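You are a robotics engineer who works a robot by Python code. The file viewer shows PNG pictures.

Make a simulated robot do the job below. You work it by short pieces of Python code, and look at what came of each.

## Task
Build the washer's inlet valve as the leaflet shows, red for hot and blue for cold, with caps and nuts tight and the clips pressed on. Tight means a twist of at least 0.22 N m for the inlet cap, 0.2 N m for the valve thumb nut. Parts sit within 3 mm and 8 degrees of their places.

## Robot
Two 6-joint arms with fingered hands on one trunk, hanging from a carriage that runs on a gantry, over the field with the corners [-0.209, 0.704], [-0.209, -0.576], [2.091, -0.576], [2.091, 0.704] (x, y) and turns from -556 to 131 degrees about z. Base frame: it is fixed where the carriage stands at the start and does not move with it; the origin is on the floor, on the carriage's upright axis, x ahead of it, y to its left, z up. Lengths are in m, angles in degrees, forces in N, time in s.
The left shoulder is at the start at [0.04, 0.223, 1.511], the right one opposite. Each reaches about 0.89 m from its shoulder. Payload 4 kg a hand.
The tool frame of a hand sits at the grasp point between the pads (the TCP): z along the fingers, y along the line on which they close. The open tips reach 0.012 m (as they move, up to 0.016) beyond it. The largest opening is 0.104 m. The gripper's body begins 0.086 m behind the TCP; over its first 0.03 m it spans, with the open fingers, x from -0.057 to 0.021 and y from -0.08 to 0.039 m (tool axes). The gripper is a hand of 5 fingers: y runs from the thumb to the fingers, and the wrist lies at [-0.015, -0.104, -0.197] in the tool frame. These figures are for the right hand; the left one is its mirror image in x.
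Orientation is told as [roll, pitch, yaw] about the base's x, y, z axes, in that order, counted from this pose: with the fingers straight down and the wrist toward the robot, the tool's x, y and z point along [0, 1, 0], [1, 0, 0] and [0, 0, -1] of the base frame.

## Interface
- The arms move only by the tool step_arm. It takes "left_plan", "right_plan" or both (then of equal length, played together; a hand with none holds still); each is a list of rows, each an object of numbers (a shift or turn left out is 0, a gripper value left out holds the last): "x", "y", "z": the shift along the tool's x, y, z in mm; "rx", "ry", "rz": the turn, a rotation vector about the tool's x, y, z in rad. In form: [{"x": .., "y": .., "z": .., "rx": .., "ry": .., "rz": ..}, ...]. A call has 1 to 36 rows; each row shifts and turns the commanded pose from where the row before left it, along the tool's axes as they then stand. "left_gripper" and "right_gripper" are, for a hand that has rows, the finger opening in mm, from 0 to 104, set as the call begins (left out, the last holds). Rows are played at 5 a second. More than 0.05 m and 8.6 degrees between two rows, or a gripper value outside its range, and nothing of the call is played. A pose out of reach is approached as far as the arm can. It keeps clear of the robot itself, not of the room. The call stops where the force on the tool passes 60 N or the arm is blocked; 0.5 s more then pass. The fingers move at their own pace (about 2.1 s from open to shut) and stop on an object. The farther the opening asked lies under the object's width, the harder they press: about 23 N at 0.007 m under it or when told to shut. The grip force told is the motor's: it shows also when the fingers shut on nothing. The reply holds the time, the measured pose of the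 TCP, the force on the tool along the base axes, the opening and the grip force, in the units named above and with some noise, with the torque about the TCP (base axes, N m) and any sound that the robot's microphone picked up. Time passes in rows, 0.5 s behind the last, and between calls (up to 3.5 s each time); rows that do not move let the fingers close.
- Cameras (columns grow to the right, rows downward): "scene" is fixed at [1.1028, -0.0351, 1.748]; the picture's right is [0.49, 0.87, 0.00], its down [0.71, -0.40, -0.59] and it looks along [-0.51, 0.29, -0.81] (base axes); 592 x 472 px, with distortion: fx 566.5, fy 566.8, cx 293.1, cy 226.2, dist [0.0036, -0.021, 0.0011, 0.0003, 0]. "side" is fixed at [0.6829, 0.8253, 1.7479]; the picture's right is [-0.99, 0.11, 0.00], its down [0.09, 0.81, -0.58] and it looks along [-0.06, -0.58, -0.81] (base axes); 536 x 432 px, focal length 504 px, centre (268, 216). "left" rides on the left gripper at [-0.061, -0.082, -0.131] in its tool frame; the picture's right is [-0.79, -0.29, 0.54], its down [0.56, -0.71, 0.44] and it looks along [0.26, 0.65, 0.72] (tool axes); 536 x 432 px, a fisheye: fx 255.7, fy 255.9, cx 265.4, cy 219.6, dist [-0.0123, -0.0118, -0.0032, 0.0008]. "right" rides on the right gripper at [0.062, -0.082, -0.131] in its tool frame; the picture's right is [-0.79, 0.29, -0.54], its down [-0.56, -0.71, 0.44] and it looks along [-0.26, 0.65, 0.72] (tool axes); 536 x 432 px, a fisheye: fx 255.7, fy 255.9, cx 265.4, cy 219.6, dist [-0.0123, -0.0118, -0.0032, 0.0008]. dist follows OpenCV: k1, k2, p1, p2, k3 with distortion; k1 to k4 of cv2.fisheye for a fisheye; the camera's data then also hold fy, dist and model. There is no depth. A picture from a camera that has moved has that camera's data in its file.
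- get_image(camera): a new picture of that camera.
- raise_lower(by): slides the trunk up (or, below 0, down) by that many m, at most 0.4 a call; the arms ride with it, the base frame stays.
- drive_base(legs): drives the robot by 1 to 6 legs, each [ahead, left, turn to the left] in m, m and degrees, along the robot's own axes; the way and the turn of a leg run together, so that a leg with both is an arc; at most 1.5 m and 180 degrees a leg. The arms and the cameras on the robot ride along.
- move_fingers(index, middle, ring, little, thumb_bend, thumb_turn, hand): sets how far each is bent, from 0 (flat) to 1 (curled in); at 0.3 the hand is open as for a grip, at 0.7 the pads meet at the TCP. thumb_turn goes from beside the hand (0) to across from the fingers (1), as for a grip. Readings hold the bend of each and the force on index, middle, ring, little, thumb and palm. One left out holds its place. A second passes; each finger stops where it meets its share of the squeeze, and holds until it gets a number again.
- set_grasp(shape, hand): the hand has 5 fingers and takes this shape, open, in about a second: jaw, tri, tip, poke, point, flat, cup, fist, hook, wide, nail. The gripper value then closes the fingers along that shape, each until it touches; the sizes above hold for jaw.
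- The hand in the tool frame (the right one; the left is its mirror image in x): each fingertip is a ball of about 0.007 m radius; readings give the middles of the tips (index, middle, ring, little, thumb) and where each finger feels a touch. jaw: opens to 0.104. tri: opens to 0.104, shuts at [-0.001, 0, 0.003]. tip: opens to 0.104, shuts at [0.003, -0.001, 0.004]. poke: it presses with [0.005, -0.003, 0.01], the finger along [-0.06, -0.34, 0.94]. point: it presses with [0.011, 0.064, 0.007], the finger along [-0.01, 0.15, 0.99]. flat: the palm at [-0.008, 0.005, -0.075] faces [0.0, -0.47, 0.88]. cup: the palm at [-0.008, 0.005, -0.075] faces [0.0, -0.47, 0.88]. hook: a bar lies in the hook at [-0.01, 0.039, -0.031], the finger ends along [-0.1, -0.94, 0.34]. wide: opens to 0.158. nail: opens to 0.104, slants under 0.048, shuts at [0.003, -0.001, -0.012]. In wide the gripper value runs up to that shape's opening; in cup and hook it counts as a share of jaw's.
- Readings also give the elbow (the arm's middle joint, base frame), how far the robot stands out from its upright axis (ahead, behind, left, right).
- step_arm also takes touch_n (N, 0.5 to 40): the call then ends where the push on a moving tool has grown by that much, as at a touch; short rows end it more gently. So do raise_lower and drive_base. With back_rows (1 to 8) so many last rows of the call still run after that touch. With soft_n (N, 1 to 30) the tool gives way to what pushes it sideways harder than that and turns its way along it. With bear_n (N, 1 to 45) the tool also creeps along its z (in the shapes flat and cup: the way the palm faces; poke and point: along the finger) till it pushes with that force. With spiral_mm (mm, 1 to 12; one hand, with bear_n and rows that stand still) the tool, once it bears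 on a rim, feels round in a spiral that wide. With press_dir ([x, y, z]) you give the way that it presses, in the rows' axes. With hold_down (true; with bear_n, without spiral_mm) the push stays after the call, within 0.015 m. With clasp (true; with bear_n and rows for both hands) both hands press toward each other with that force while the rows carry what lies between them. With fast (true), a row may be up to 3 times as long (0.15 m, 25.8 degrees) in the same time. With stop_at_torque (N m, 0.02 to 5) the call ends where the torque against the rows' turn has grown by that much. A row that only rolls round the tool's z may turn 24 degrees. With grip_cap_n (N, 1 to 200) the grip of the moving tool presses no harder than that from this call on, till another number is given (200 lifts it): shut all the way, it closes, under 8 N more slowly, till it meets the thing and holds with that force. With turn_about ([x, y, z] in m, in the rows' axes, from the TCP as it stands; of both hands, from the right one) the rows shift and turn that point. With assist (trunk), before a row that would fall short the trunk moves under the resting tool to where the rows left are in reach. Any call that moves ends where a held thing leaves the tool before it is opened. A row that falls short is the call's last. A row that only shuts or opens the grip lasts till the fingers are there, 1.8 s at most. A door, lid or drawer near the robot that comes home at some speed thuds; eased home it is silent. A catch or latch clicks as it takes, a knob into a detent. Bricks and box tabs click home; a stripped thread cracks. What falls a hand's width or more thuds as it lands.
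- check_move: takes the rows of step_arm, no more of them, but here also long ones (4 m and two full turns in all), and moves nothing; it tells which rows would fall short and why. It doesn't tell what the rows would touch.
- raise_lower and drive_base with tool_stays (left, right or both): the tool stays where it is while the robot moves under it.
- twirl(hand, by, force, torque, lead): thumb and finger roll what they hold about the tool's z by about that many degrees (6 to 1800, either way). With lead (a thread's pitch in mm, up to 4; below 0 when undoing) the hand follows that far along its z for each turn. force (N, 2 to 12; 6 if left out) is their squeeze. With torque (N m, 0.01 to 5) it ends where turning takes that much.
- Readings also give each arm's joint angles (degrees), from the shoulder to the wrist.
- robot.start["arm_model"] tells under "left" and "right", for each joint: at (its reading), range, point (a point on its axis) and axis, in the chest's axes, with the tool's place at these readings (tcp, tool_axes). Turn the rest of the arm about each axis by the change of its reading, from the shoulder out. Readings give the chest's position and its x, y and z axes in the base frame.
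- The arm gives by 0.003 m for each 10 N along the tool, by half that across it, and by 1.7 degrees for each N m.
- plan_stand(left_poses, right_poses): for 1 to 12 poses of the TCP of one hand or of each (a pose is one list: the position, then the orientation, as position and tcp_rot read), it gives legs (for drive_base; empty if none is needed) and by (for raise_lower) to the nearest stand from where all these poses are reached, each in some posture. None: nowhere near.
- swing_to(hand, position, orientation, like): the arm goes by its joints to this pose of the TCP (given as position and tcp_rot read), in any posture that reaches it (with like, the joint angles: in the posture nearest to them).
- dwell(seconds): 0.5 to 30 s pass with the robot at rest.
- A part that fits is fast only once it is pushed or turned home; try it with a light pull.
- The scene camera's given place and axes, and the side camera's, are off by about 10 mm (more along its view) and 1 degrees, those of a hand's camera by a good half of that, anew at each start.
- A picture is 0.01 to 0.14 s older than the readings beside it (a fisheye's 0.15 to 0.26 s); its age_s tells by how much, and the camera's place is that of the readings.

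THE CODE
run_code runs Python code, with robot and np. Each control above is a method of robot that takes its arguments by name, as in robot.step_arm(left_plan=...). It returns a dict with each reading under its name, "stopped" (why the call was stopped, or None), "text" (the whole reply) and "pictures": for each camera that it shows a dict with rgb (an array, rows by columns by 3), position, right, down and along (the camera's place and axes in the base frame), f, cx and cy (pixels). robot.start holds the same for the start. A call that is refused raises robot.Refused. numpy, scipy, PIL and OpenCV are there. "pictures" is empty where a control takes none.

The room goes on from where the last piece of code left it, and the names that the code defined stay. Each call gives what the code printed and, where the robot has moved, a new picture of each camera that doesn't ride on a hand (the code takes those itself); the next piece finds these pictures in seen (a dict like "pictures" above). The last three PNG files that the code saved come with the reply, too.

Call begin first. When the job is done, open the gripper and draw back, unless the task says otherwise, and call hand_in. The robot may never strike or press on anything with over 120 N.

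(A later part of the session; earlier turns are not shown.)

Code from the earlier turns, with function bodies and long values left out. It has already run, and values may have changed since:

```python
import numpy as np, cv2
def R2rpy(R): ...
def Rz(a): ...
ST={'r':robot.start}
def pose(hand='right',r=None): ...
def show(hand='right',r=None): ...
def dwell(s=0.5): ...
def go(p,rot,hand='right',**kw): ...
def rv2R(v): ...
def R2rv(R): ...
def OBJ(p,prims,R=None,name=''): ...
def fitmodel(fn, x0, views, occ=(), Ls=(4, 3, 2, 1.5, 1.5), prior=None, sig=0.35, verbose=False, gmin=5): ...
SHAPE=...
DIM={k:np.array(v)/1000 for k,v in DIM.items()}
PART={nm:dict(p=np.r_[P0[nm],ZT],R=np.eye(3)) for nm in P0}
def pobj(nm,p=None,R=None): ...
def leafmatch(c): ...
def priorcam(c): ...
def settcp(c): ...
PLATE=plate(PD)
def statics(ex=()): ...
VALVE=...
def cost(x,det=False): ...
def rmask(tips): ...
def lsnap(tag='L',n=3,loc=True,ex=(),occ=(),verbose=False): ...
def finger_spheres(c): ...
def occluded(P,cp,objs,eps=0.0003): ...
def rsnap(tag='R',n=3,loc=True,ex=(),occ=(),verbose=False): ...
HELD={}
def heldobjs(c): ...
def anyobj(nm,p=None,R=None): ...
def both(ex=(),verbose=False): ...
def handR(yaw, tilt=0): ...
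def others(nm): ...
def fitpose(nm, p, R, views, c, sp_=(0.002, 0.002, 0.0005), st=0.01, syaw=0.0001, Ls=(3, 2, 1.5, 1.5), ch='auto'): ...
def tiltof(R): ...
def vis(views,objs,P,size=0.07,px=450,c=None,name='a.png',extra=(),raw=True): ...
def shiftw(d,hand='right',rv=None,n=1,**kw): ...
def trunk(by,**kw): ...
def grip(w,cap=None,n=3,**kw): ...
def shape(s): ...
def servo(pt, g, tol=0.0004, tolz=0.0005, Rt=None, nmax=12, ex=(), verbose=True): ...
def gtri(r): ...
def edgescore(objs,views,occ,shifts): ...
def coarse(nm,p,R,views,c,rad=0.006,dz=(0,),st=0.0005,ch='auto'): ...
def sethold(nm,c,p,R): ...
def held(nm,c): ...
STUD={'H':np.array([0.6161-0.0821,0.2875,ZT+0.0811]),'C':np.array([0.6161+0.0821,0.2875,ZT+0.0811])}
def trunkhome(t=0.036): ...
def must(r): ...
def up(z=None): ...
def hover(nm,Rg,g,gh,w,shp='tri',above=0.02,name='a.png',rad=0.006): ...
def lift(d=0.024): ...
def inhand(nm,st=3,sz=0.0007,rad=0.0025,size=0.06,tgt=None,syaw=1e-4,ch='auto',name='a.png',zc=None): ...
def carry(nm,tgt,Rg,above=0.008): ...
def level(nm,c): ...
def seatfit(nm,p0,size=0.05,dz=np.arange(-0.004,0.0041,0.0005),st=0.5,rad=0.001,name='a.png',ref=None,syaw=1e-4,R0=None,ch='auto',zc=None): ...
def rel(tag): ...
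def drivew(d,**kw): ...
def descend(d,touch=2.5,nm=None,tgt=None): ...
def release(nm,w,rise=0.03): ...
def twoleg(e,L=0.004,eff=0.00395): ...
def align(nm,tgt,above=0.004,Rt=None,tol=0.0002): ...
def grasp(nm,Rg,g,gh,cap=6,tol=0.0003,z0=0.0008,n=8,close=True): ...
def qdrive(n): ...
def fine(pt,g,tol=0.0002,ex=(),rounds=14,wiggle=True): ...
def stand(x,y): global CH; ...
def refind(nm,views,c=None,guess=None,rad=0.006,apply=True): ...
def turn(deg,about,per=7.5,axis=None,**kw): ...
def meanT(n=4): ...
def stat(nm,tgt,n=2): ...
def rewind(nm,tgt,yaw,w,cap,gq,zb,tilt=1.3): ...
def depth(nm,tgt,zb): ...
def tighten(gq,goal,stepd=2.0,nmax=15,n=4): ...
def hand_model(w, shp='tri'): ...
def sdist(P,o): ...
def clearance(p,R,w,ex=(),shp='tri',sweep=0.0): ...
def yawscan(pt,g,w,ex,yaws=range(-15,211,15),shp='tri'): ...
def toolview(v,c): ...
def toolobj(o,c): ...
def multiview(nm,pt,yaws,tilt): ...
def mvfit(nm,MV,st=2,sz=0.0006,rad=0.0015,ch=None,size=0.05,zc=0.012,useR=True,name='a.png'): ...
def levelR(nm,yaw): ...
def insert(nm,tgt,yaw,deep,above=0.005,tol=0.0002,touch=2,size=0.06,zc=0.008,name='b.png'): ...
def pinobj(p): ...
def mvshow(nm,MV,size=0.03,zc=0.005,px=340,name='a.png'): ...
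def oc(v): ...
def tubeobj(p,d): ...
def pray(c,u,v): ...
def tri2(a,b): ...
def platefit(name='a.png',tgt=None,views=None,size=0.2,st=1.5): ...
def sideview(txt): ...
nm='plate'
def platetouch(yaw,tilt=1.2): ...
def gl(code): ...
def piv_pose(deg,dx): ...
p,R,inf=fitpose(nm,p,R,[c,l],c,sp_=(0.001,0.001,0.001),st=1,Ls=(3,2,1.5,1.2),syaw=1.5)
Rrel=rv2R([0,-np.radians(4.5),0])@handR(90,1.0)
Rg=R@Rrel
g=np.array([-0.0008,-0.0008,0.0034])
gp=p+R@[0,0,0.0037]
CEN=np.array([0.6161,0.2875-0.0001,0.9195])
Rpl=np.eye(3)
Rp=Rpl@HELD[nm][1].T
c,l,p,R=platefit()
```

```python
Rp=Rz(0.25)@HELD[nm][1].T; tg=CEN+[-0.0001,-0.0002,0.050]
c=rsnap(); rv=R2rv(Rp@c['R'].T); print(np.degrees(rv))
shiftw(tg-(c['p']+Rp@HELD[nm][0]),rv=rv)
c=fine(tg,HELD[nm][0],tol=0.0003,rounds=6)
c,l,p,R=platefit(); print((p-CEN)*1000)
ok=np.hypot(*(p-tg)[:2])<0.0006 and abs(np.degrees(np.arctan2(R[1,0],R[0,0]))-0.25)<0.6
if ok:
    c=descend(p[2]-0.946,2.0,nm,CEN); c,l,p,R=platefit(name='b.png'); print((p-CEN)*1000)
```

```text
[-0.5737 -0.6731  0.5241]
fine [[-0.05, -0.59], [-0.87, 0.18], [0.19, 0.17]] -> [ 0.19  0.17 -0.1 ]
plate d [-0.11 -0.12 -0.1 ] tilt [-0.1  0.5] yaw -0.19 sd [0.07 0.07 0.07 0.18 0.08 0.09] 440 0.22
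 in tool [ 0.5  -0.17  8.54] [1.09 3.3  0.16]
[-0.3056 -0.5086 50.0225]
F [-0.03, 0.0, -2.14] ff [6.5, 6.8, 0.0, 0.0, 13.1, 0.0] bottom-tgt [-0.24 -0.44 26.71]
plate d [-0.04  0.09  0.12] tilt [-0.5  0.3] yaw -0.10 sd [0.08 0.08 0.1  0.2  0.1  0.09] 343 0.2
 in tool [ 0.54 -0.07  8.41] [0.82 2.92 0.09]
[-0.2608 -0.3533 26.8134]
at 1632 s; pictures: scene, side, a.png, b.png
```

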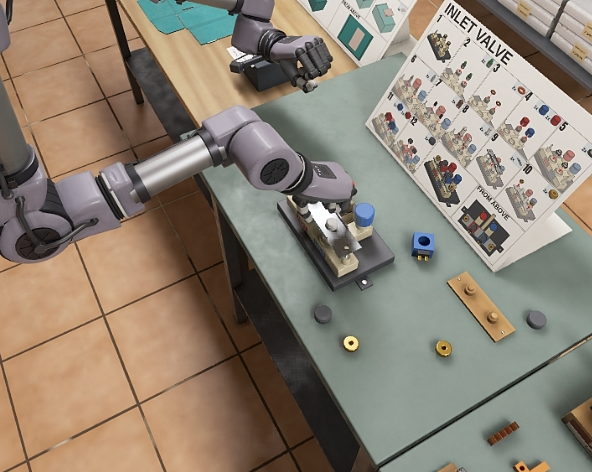

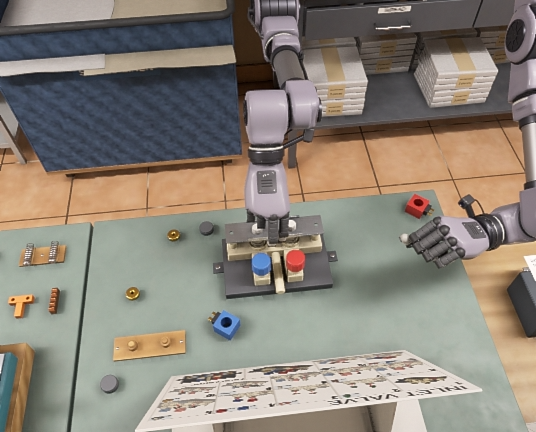

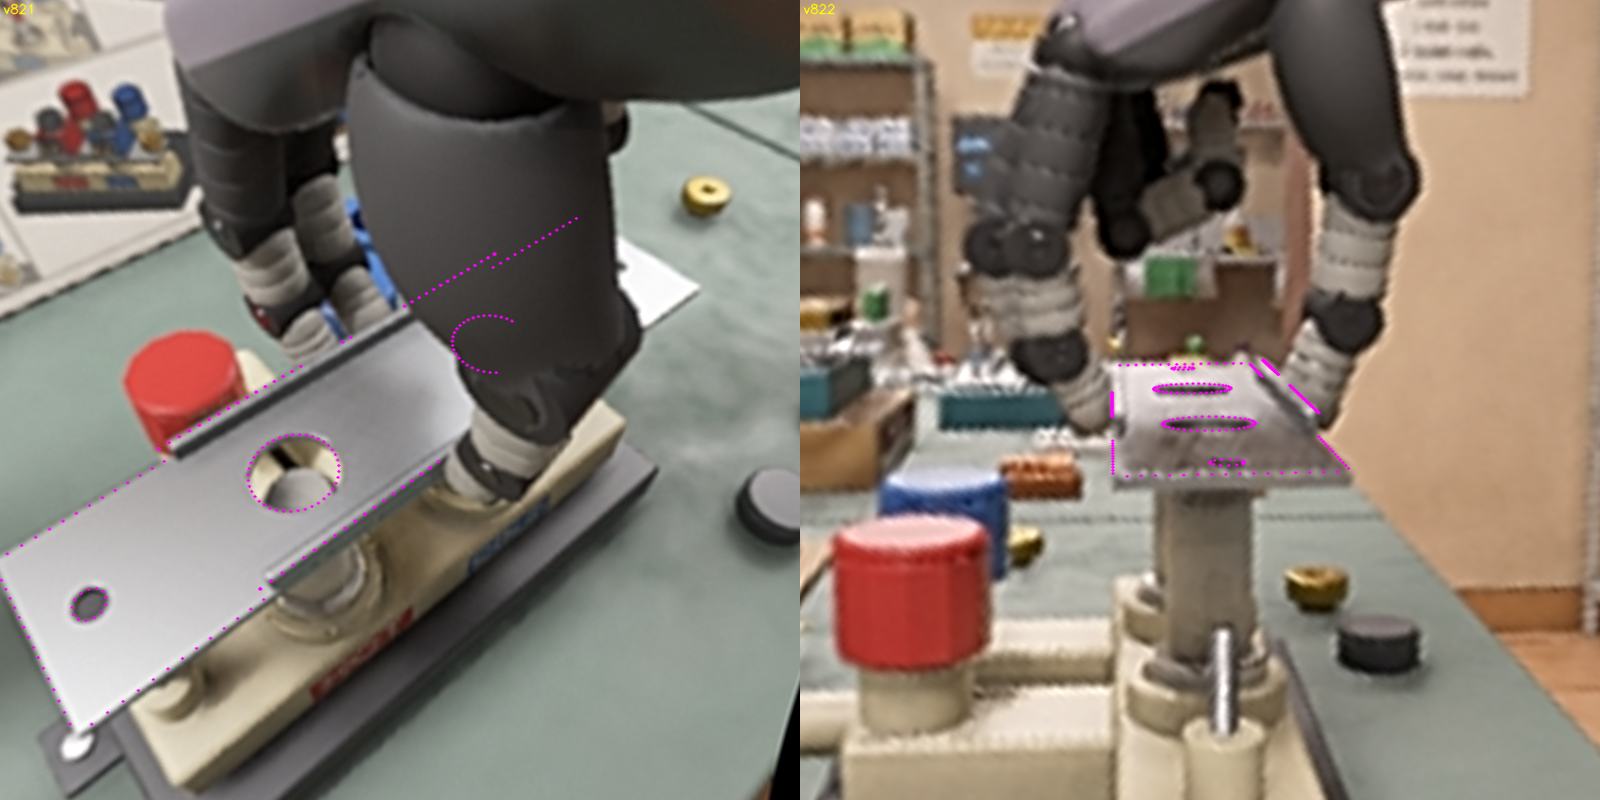

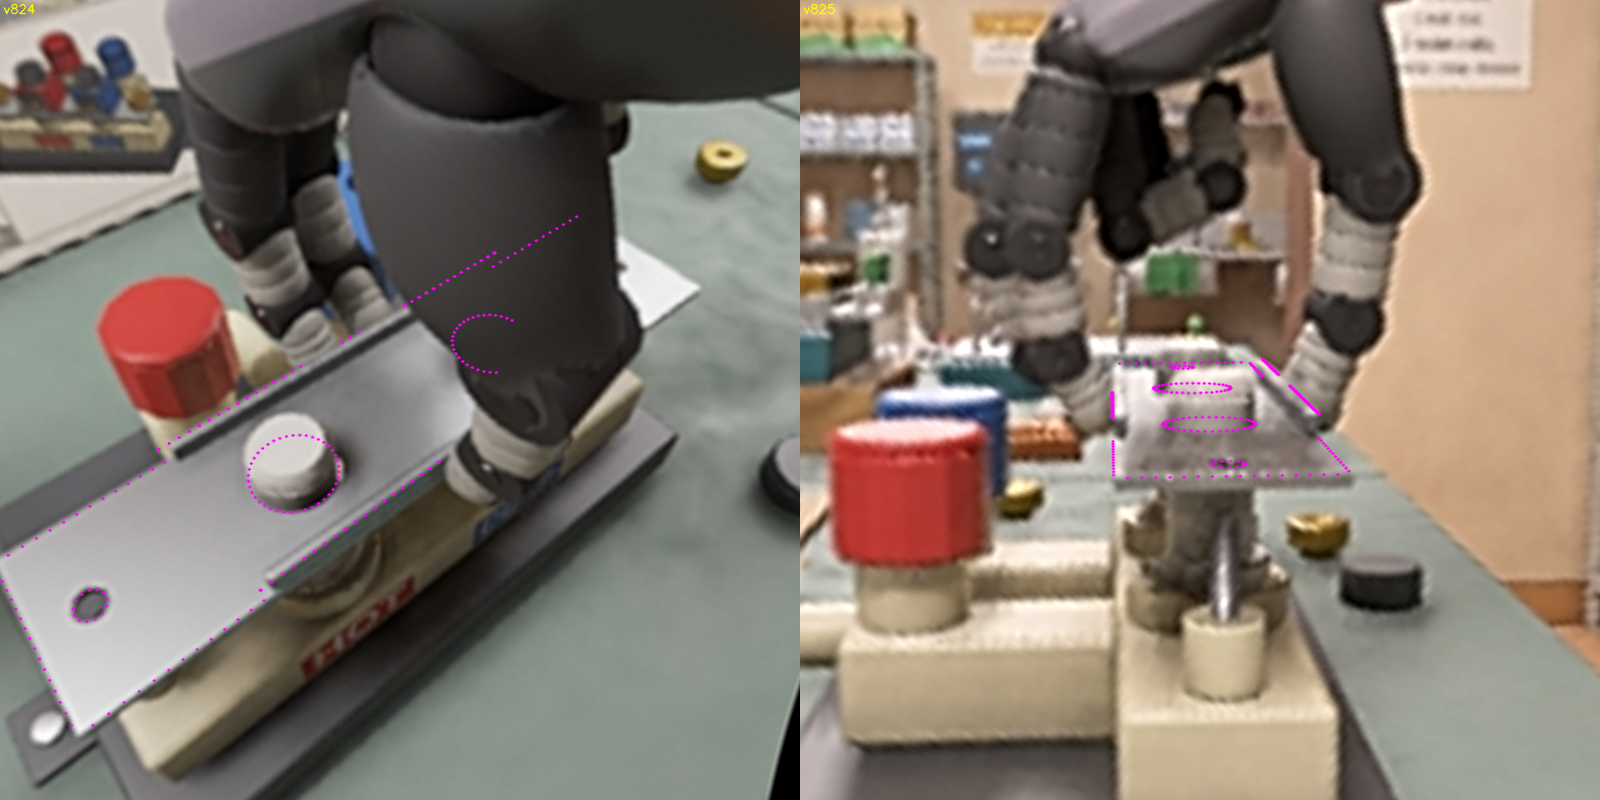

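```python
c=descend(0.011,1.5,nm,CEN); c,l,p,R=platefit(); print((p-CEN)*1000)
if not c.get('stopped') and abs(tiltof(R)[0])<1.5 and p[2]<0.937:
    c=descend(0.018,2.5,nm,CEN); c,l,p,R=platefit(name='b.png'); print((p-CEN)*1000); print(ST['r']['right_finger forces'])
```

```text
F [0.65, 0.29, -1.85] ff [6.5, 6.9, 0.0, 0.0, 13.2, 0.1] bottom-tgt [-0.57 -0.49 15.61]
plate d [-0.03  0.43 -0.75] tilt [ 0.3 -0.2] yaw 0.57 sd [0.09 0.09 0.12 0.21 0.11 0.1 ] 327 0.3
 in tool [0.61 0.35 9.16] [ 0.31  3.66 -0.5 ]
[-0.5967  0.0742 14.9135]
STOPPED: the force on the tool changed by as much as was asked; the commanded pose is now the measured one
F [0.27, -0.34, -1.91] ff [6.5, 6.5, 0.1, 0.1, 12.7, 0.0] bottom-tgt [-0.69  0.31 -0.17]
plate d [-0.12  0.06 -0.02] tilt [ 0.4 -0.8] yaw 0.55 sd [0.09 0.09 0.13 0.24 0.12 0.11] 297 0.3
 in tool [0.73 0.41 9.18] [-0.23  3.8  -0.48]
[-0.806   0.3677 -0.1839]
[6.4, 6.5, 0.0, 0.1, 12.8, 0.1]
at 1638 s; pictures: scene, side, a.png, b.png
```

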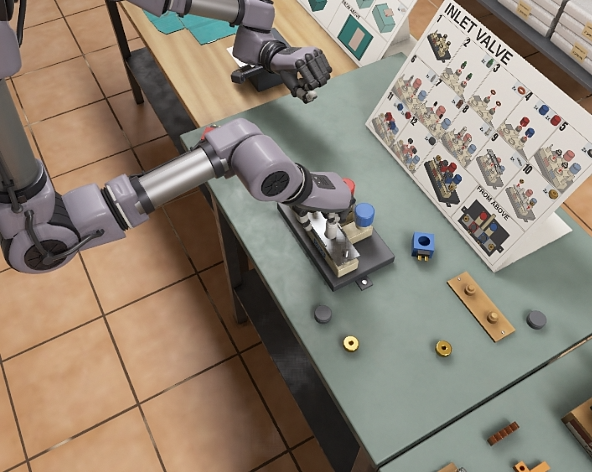

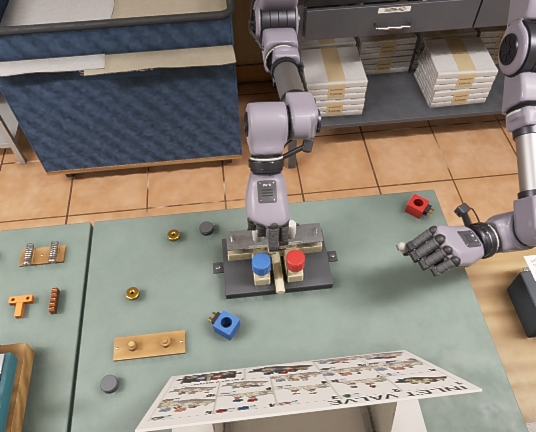

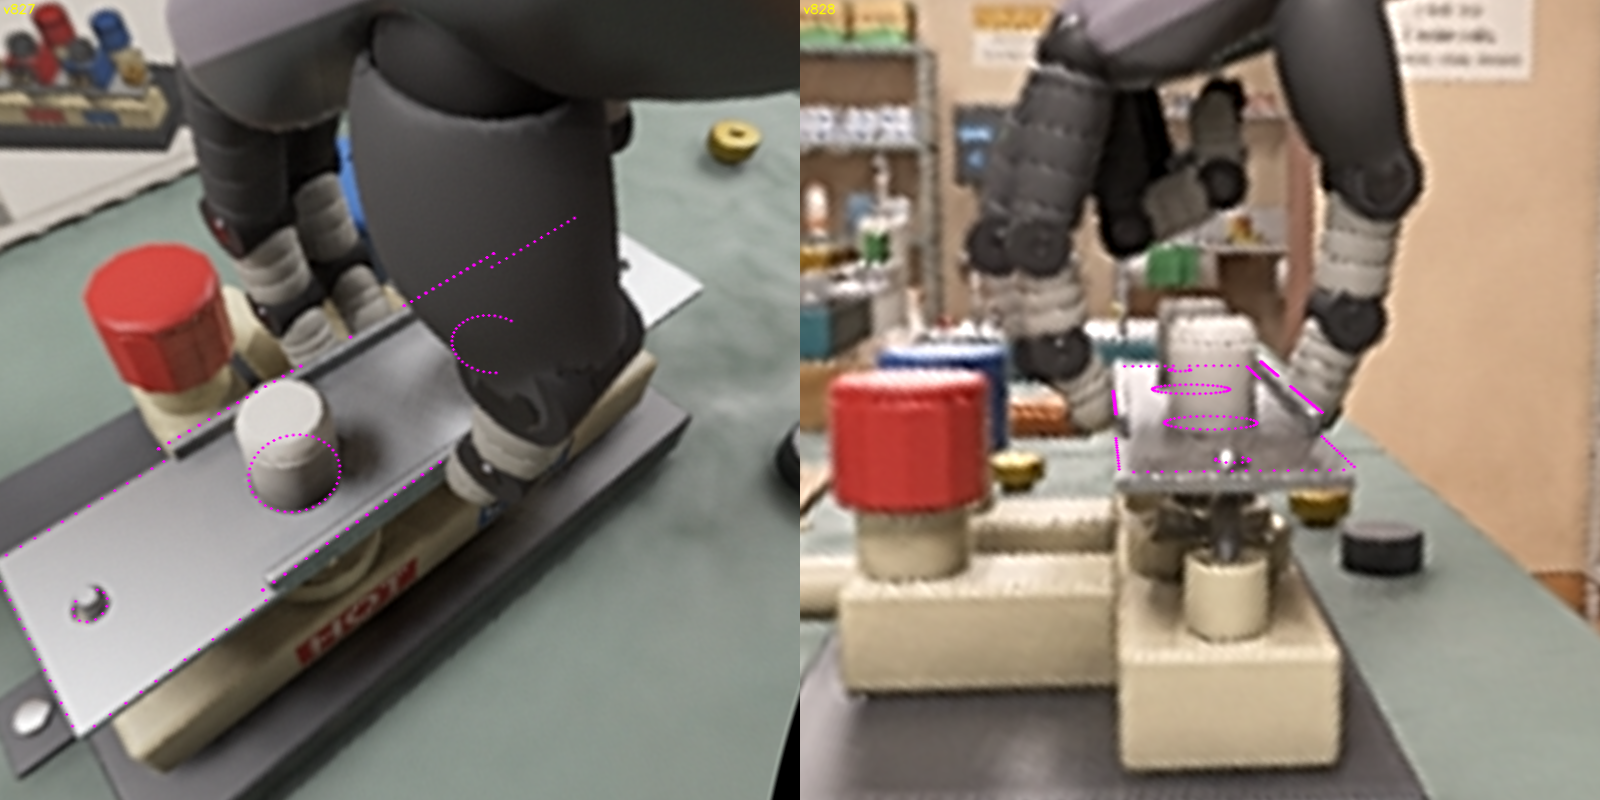

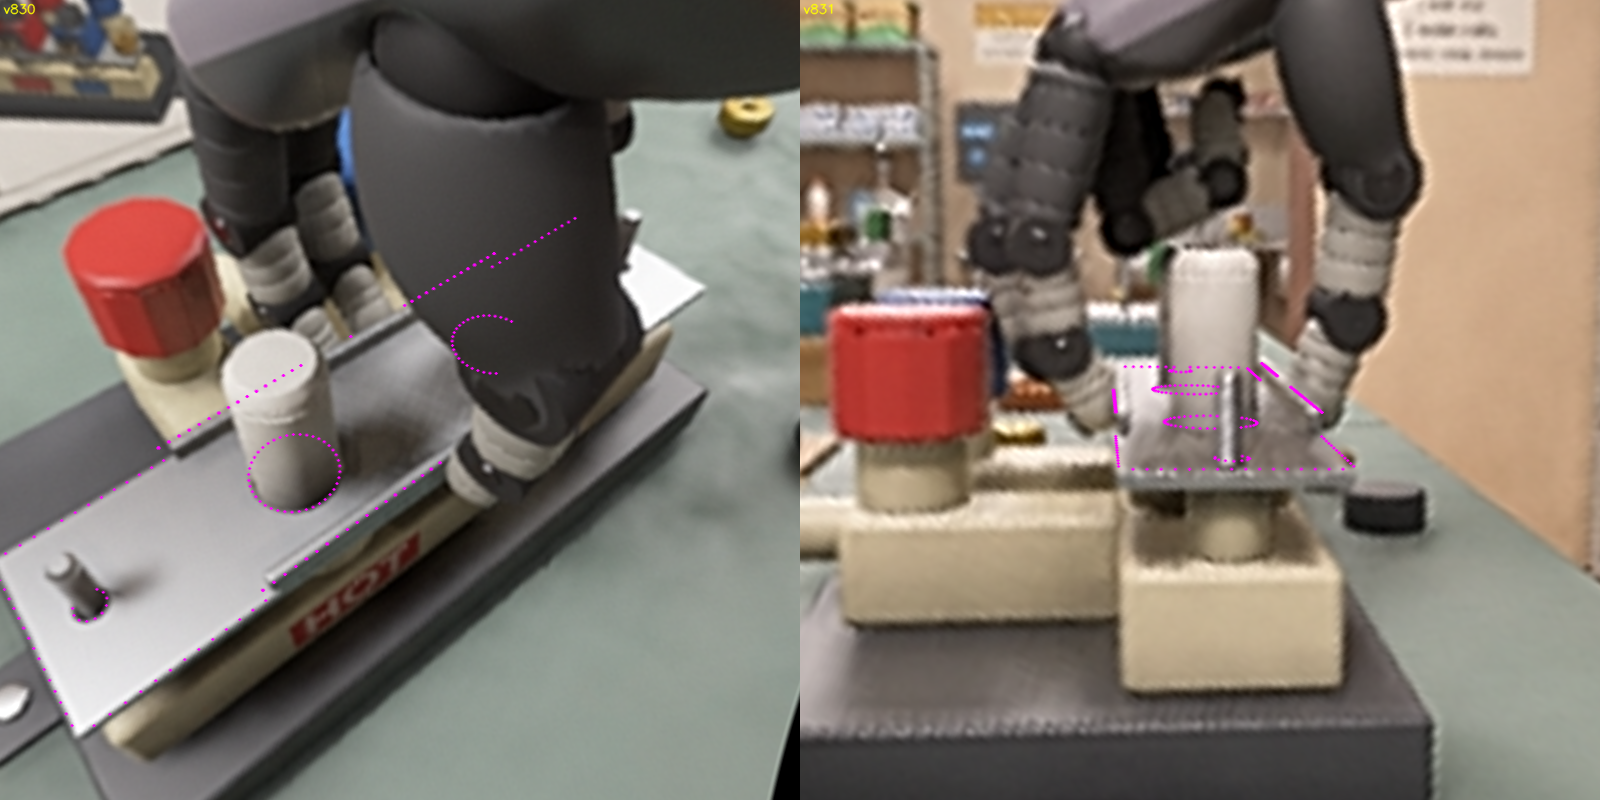

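```python
drivew(np.array([0.0011,0.0])); c=descend(0.001,2.5,nm,CEN)
release(nm,50,0.045); show(); shiftw([0,0,0.015]); trunkhome()
c,l=both(ex=(nm,)); p,R,inf=fitpose(nm,np.r_[CEN[:2],0.9193],np.eye(3),[c,l],c,sp_=(0.001,0.001,0.001),st=1,Ls=(2,1.5,1.2),syaw=1)
print((p-CEN)*1000,tiltof(R),np.degrees(np.arctan2(R[1,0],R[0,0])),inf['n'],inf['rms']); PLATE['p']=p; PLATE['R']=R
vis([c,l],[anyobj(nm),pobj('tube1'),pobj('tube2')],p+[0,0,0.005],0.2,px=800,c=c,raw=False)
for n in ('nut1','nut2'): print(n,PART[n]['p']); yawscan(PART[n]['p']+[0,0,0.0105],np.array([-0.002,-0.0015,0.0034]),38,(n,))
for k in 'HC': print(k); yawscan(STUD[k]-[0,0,0.0078],np.array([-0.002,-0.0015,0.0034]),34,('plate',))
```

```text
F [0.37, 0.51, -0.22] ff [5.9, 6.7, 0.1, 0.1, 12.5, 0.1] bottom-tgt [ 0.26  0.53 -0.38]
right p [0.6166, 0.2876, 0.9731] rot [-3.4, -0.7, 90.1] F [0.4, 0.3, 0.7] T [0.0, 0.02, -0.02] w 0.0507 gf 0.0 ff [0.0, 0.0, 0.1, 0.0, 0.0, 0.1] q [-12.8, 3.4, 0.0, 108.7, -0.9, -58.3, 1.4]
[ 0.3881 -0.1065  0.0847] [-0.2 -0.5] -0.18931892366528297 448 0.14810109775597569
nut1 [0.822  0.2252 0.86  ]
-15 24.6 clip1 | 0 19.8 clip1 | 15 18.4 clip1 | 30 20.6 clip1 | 45 25.9 clip1 | 60 32.9 clip1 | 75 40.3 clip1 | 90 47.1 clip1 | 105 44.3 clip1 | 120 36.5 clip1 | 135 28.7 clip1 | 150 21.2 clip1 | 165 16.2 clip1 | 180 15.4 clip1 | 195 16.1 clip1 | 210 16.3 clip1 | 
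nut2 [0.9014 0.3527 0.86  ]
-15 69.2 pegboard | 0 69.9 pegboard | 15 62.5 pegboard | 30 55.2 pegboard | 45 49.5 pegboard | 60 46.0 pegboard | 75 44.9 pegboard | 90 46.1 pegboard | 105 45.4 pegboard | 120 47.1 pegboard | 135 51.0 pegboard | 150 52.7 pegboard | 165 52.6 pegboard | 180 57.2 pegboard | 195 59.1 pegboard | 210 63.6 pegboard | 
H
-15 -5.3 tube1 | 0 -2.6 tube1 | 15 -4.2 tube1 | 30 2.2 tube1 | 45 6.7 tube1 | 60 8.7 tube1 | 75 12.2 valve | 90 12.2 valve | 105 12.2 valve | 120 12.2 valve | 135 12.2 valve | 150 8.6 tube1 | 165 0.2 tube1 | 180 -4.5 tube1 | 195 -2.0 tube1 | 210 5.7 tube1 | 
C
-15 0.6 tube2 | 0 -4.2 tube2 | 15 -2.0 tube2 | 30 5.5 tube2 | 45 12.2 valve | 60 12.2 valve | 75 12.2 valve | 90 12.2 valve | 105 12.2 valve | 120 12.2 valve | 135 8.1 tube2 | 150 -0.8 tube2 | 165 -5.1 tube2 | 180 -2.1 tube2 | 195 -4.1 tube2 | 210 2.1 tube2 |
at 1648 s; pictures: scene, side, a.png
```

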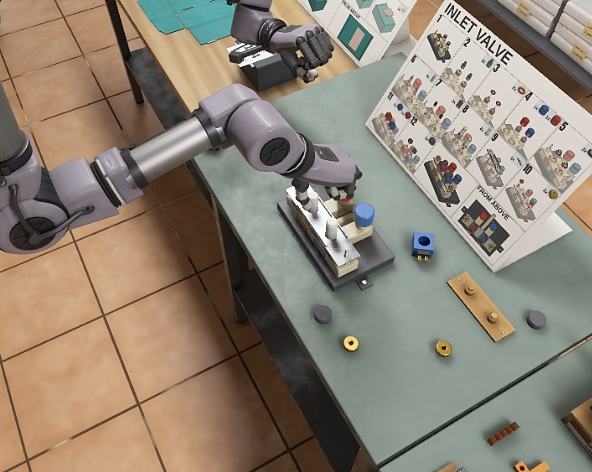

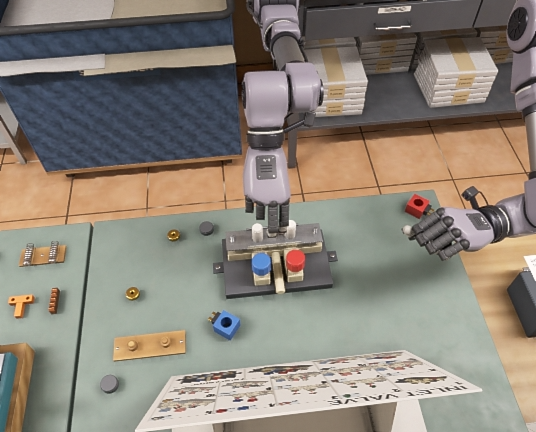

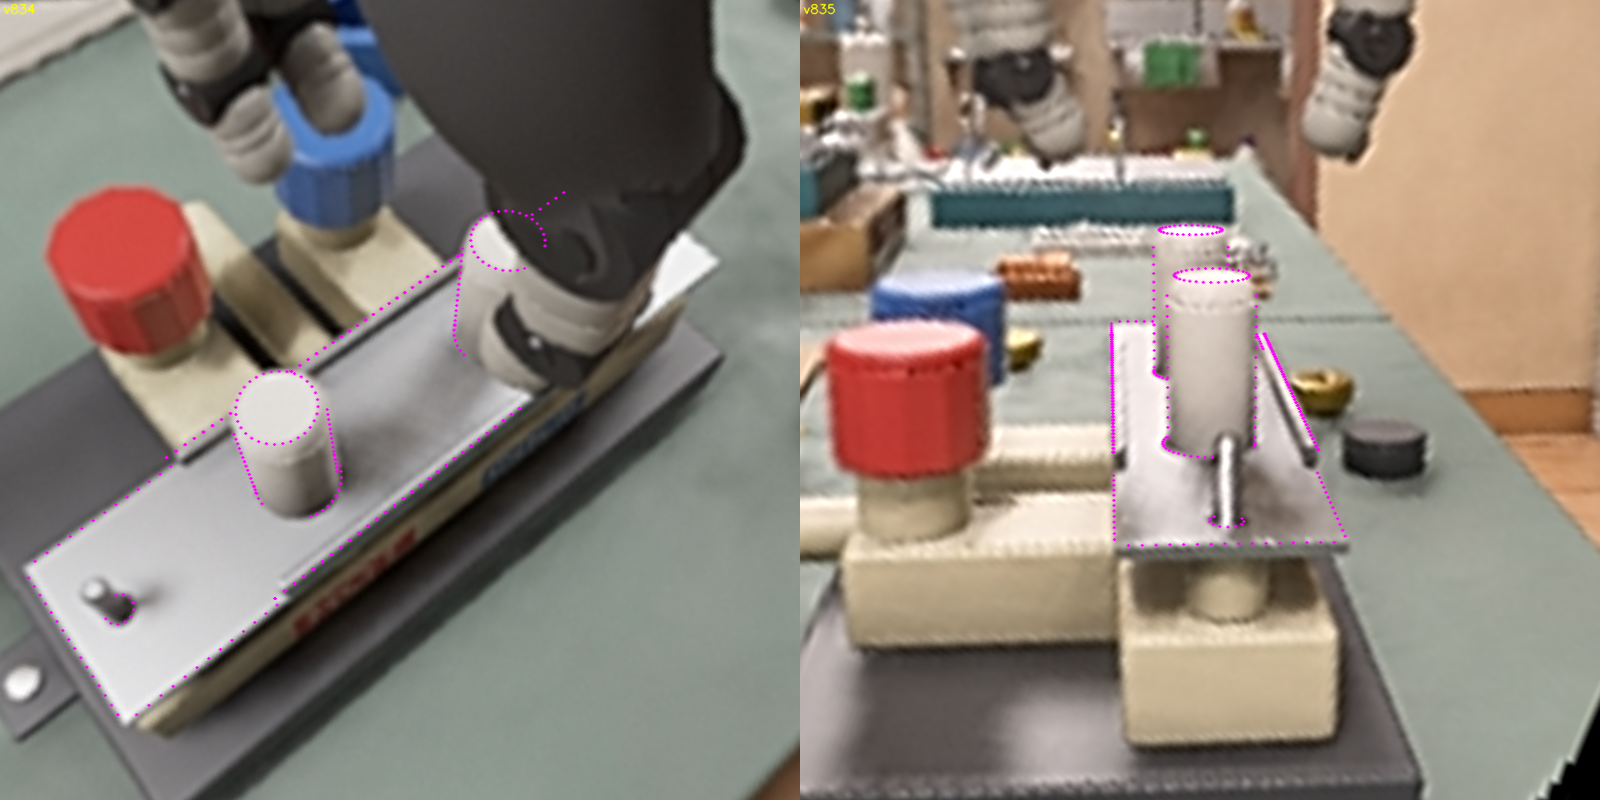

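```python
ZS=1.0; up(); stand(0.39,-0.125)
nm='nut1'; Rg=handR(90,1.0); g=np.array([-0.0018,-0.0015,0.0034])
c,l,inf=hover(nm,Rg,g,0.0105,38,above=0.025)
```

```text
nut1 at [0.821  0.2253] moved [-0.99  0.17] n 74 rms 0.42
at 1654 s; pictures: scene, side, a.png
```

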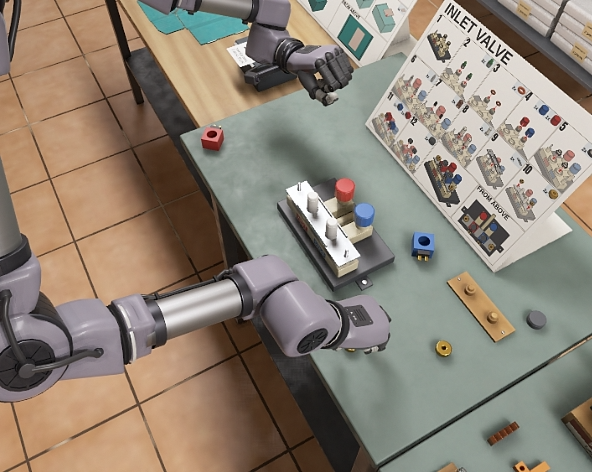

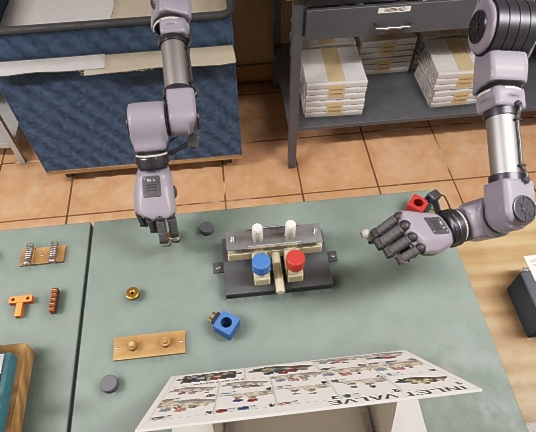

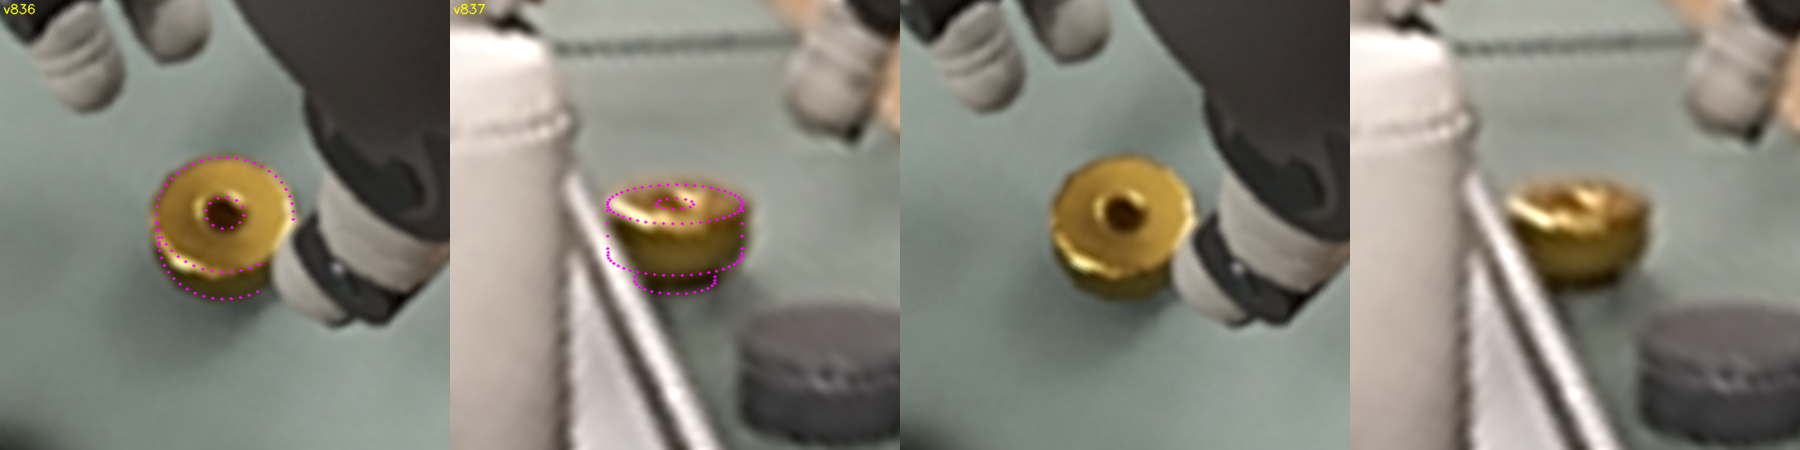

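```python
Vn=[c]
for yaw in (140,40):
    Rv=handR(yaw,0)
    if go(PART[nm]['p']+[0,0,0.042]-Rv@np.array([0.008,0.008,0.0034]),Rv) is not None: Vn.append(rsnap(ex=(nm,)))
Vn.append(lsnap(ex=(nm,)))
def nutobj(x): return OBJ(PART[nm]['p']+[x[0],x[1],0],SHAPE['nut'](DIM['nut']+x[2:]))
x,inf=fitmodel(lambda x,v:[nutobj(x)],np.r_[0,0,0,0,0,0.0006,0],Vn,lambda v:[VALVE,PLATE,pobj('tube1'),pobj('tube2'),finger_spheres(v if v is not Vn[-1] else Vn[-2])],(2,1.5,1.2),prior=[0.001]*7)
print(x*1000,(DIM['nut']+x[2:])*1000,inf['sd']*1000,inf['n'],inf['rms'])
vis(Vn,[nutobj(x)],PART[nm]['p']+[0,0,0.008],0.045,px=400)
```

```text
[-0.6927 -0.1189  1.1115  0.235   0.2927  0.5552 -0.1799] [ 6.1076  7.3948 14.7041 12.5217  3.1297] [0.0635 0.0695 0.2205 0.4669 0.1247 0.0502 0.1149] 352 0.2500320141900032
at 1660 s; pictures: scene, side, a.png
```

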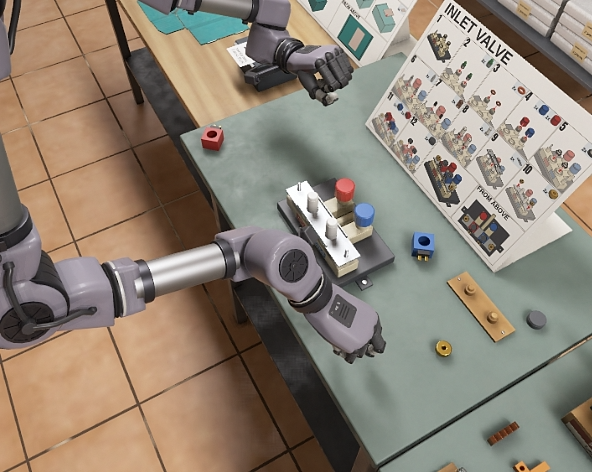

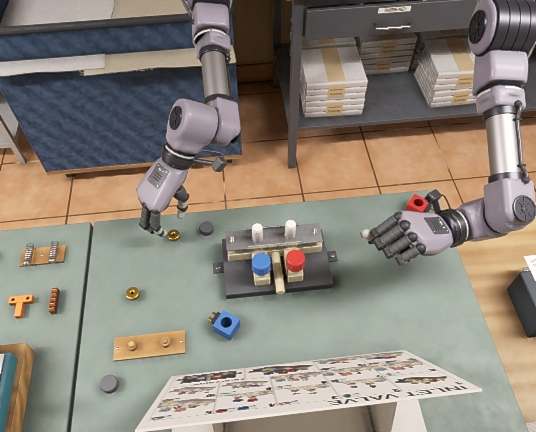

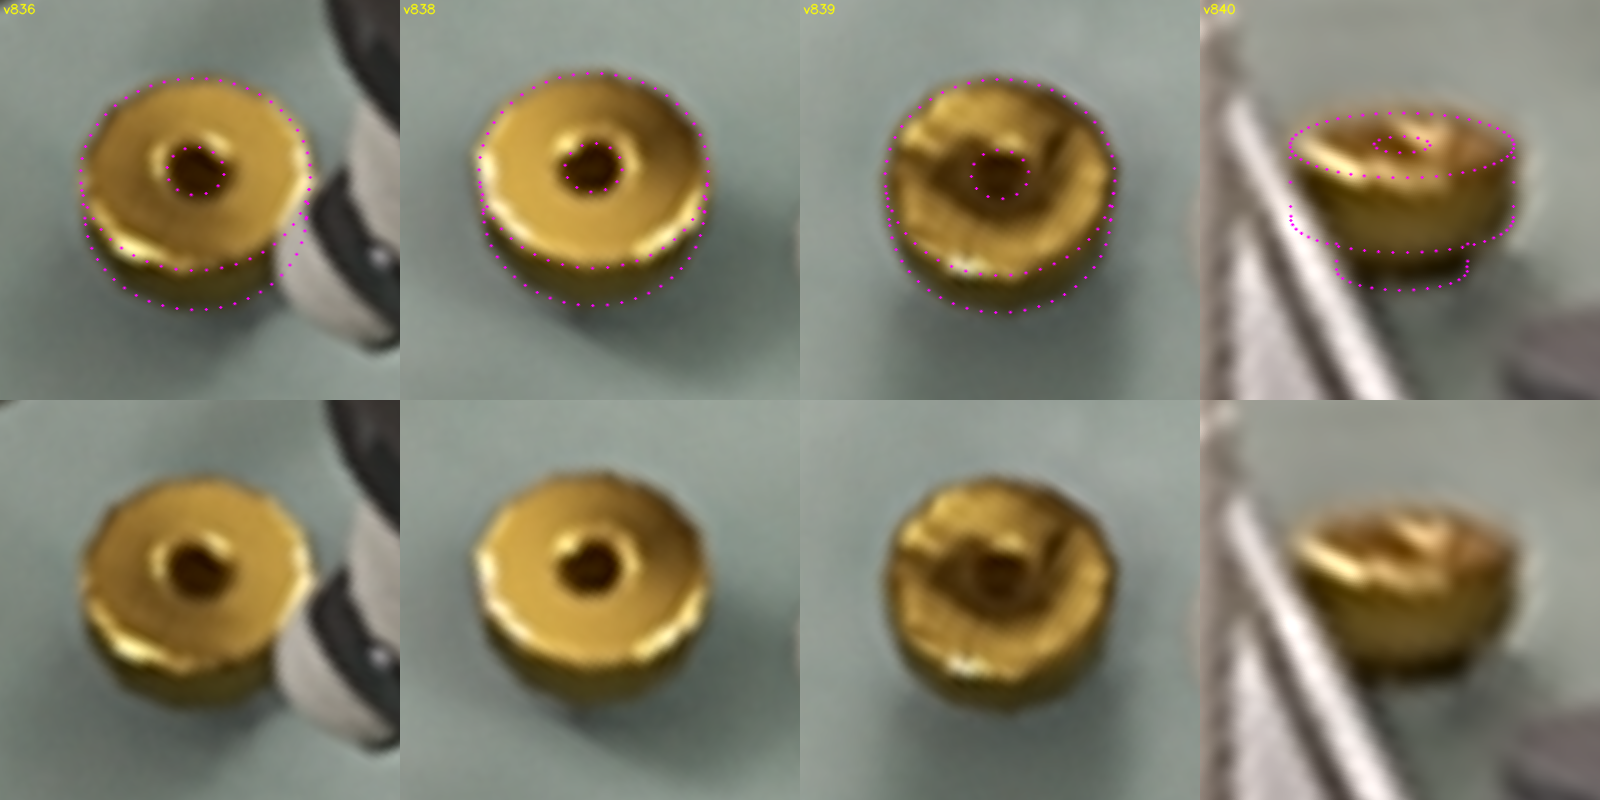

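```python
PART[nm]['p']=PART[nm]['p']+[x[0],x[1],0]; DIM['nut']=np.array([0.0061,0.0073,0.0147,0.0126,0.0031])
Rg=handR(90,1.3); must(go(PART[nm]['p']+[0,0,0.03]-Rg@g,Rg))
c=grasp(nm,Rg,g,0.0103,cap=8,z0=0.0,tol=0.0006); lift(); print(np.array(c['tips'])*1000)
MV=multiview(nm,[0.69,0.225,0.985],(90,60,130,175),1.3); mvfit(nm,MV,size=0.05,zc=0.008,rad=0.0015)
```

```text
fine [[-0.16, -0.9], [-0.24, 0.36]] -> [-0.24  0.36 -2.67]
right p [0.8186, 0.2272, 0.8742] rot [0.0, -1.2, 89.6] F [-0.5, -0.1, -0.6] T [-0.02, 0.0, -0.02] w 0.0191 gf 8.4 ff [3.1, 3.8, 0.0, 0.1, 6.8, 0.0] q [-19.6, 24.8, 0.0, 88.5, 24.9, -30.8, 0.3]
grasp pt err [-0.28  0.23  0.27]
right p [0.8189, 0.2257, 0.9988] rot [0.0, -1.2, 89.6] F [-0.3, -0.4, 0.1] T [-0.02, 0.0, -0.01] w 0.0191 gf 8.2 ff [3.1, 3.9, 0.0, 0.0, 7.0, 0.0] q [-31.0, 40.9, 0.0, 113.0, 20.1, -41.1, 24.2]
[[  7.4  14.9   4.1]
 [ -9.9  15.3   4.3]
 [-26.5  -5.6 -65.3]
 [-42.7  -8.  -70.2]
 [ -0.1 -17.    3.3]]
tool pose [-2.02  0.34 12.54] was [-1.53 -1.48 13.43] world tilt [ 0.4 -1.4] sd [0.11 0.15 0.11 0.79 0.62] n 215 rms 0.35
at 1683 s; pictures: scene, side, a.png
```

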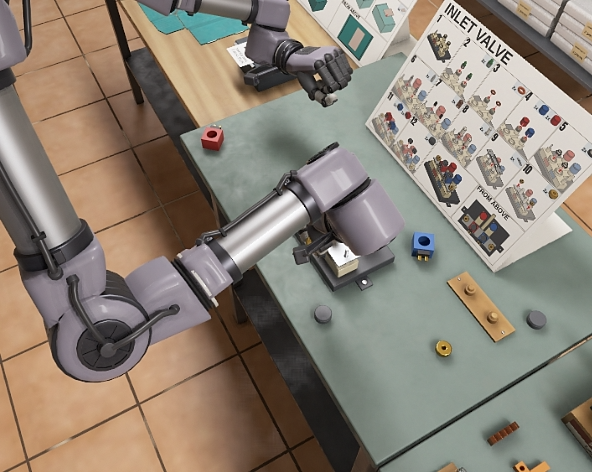

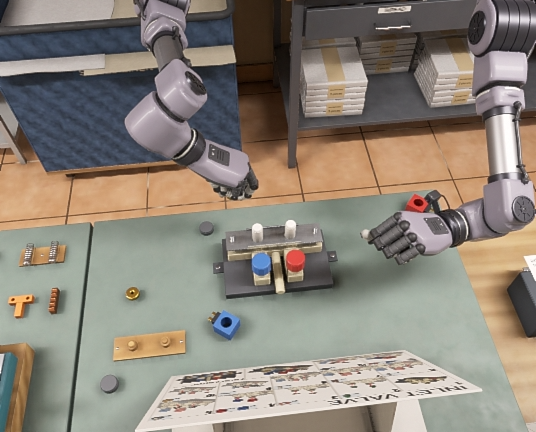

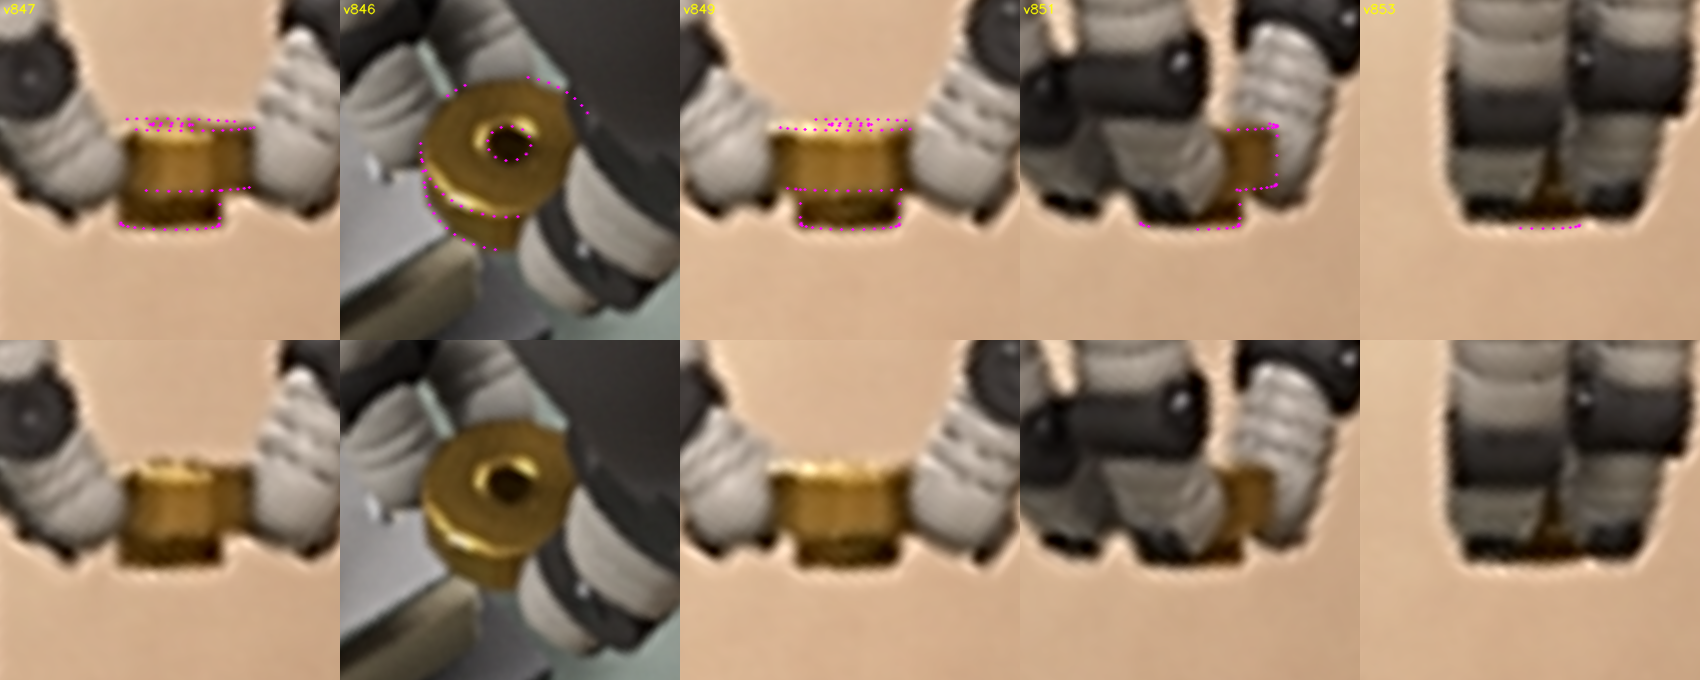

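```python
tgt=STUD['C']; insert(nm,tgt,130,0.017,touch=2.0,size=0.06,zc=0.0)
```

```text
rpy [  1.   -0.7 130. ]
fine [[-0.46, 0.96], [-0.39, 0.94], [0.08, -0.51], [-0.11, -0.32], [0.9, 1.45], [-0.0, 2.01], [0.01, -0.11]] -> [ 0.01 -0.11 -0.75]
STOPPED: the force on the tool changed by as much as was asked; the commanded pose is now the measured one
F [0.26, -0.72, 1.16] ff [2.6, 4.6, 0.1, 0.0, 7.6, 0.0] bottom-tgt [ -0.1   -0.2  -13.99]
at 1695 s; pictures: scene, side, b.png
```

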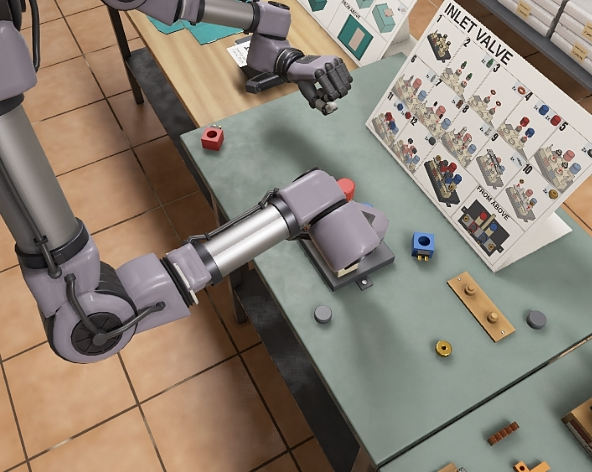

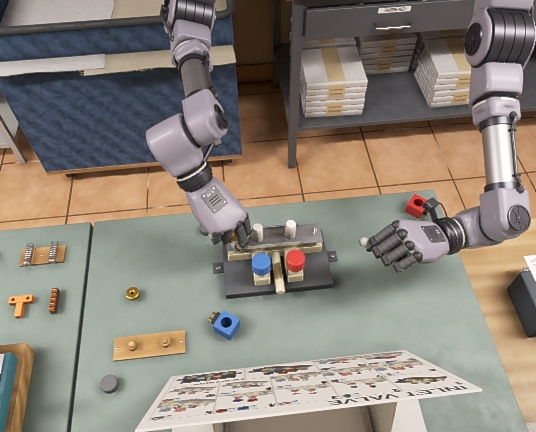

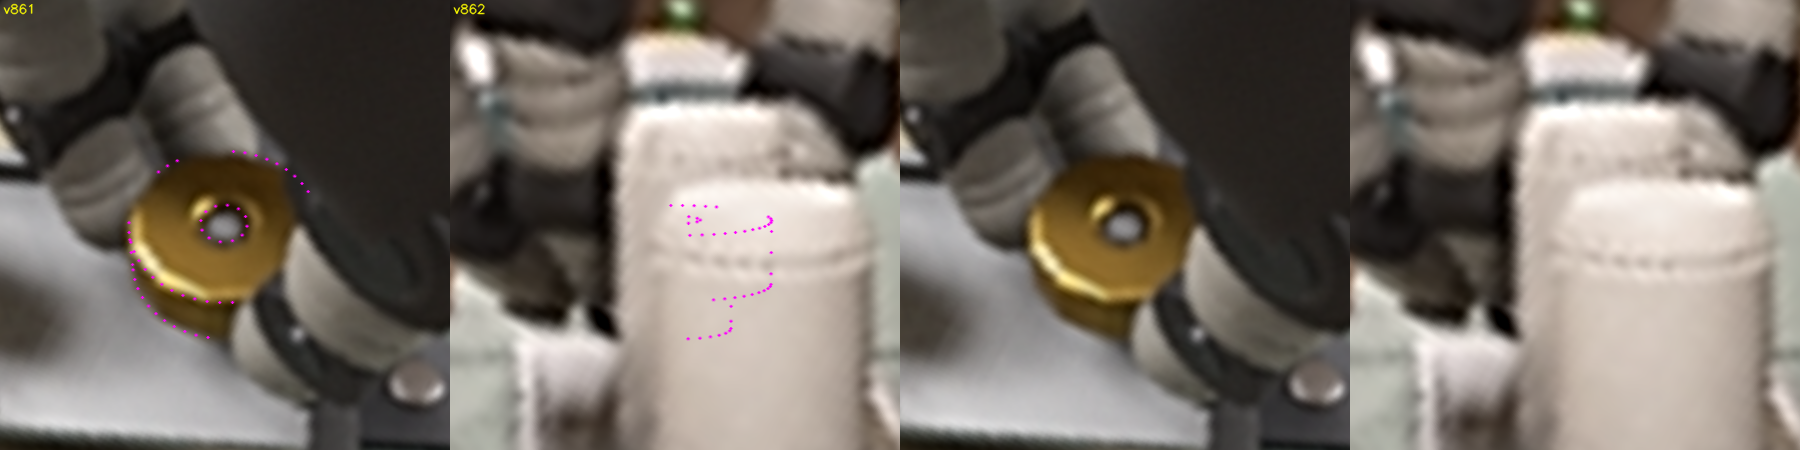

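```python
gq=np.array([-0.0019,0.0,0.0034])
def nutz(nm,k,z0,c=None):
    c=c or rsnap(ex=(nm,)); p0=np.r_[STUD[k][:2],z0]
    p,R,inf=fitpose(nm,p0,np.eye(3),[c],c,sp_=(0.00015,0.00015,0.002),st=0.3,Ls=(2.5,1.5,1.5))
    return p[2],inf,c
def nutstroke(nm,k,y1,z0,tq=0.12):
    y0=ST['r']['right_tcp_rot'][2]
    r=turn(y0-y1,gq,per=7.5,bear_n=3,stop_at_torque=tq); st_=r['stopped']
    T,F=meanT(2); z,inf,c=nutz(nm,k,z0); e=c['p']+c['R']@gq-np.r_[STUD[k][:2],z]
    print('turned %.0f'%(y0-ST['r']['right_tcp_rot'][2]),'nut z %.2f'%((z-0.9233)*1000),'n',inf['n'],'rms %.2f'%inf['rms'],'grip pt',np.round(e*1000,1),'F',np.round(F,1),'T',np.round(T,3),ST['r']['right_finger forces'])
    return z,st_,c
def nutregrip(nm,k,yaw,z,cap=8,gh=0.0112,w=35,tilt=1.3):
    grip(w,n=4); HELD.clear(); PART[nm]['p']=np.r_[STUD[k][:2],z]; PART[nm]['R']=np.eye(3)
    shiftw([0,0,0.002])
    must(turn(ST['r']['right_tcp_rot'][2]-yaw,gq,per=7.5))
    c=servo(np.r_[STUD[k][:2],z+gh],gq,tol=0.0007,tolz=0.0007,Rt=handR(yaw,tilt),nmax=4,ex=(nm,),verbose=False)
    grip(0,cap=cap,n=6); c=rsnap(ex=(nm,)); sethold(nm,c,PART[nm]['p'],np.eye(3)); return c
z,inf,c=nutz(nm,'C',0.9271); print((z-0.9233)*1000)
z,st_,c=nutstroke(nm,'C',42,z)
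vis([c],[anyobj(nm,np.r_[STUD['C'][:2],z],np.eye(3))],np.r_[STUD['C'][:2],z+0.007],0.08,c=c)
```

```text
3.691373090785932
turned 88 nut z 2.37 n 39 rms 0.34 grip pt [-0.7  0.2  9.9] F [ 0.  -1.   2.8] T [-0.005 -0.01   0.05 ] [3.1, 4.4, 0.0, 0.0, 7.6, 0.1]
at 1700 s; pictures: scene, side, a.png
```

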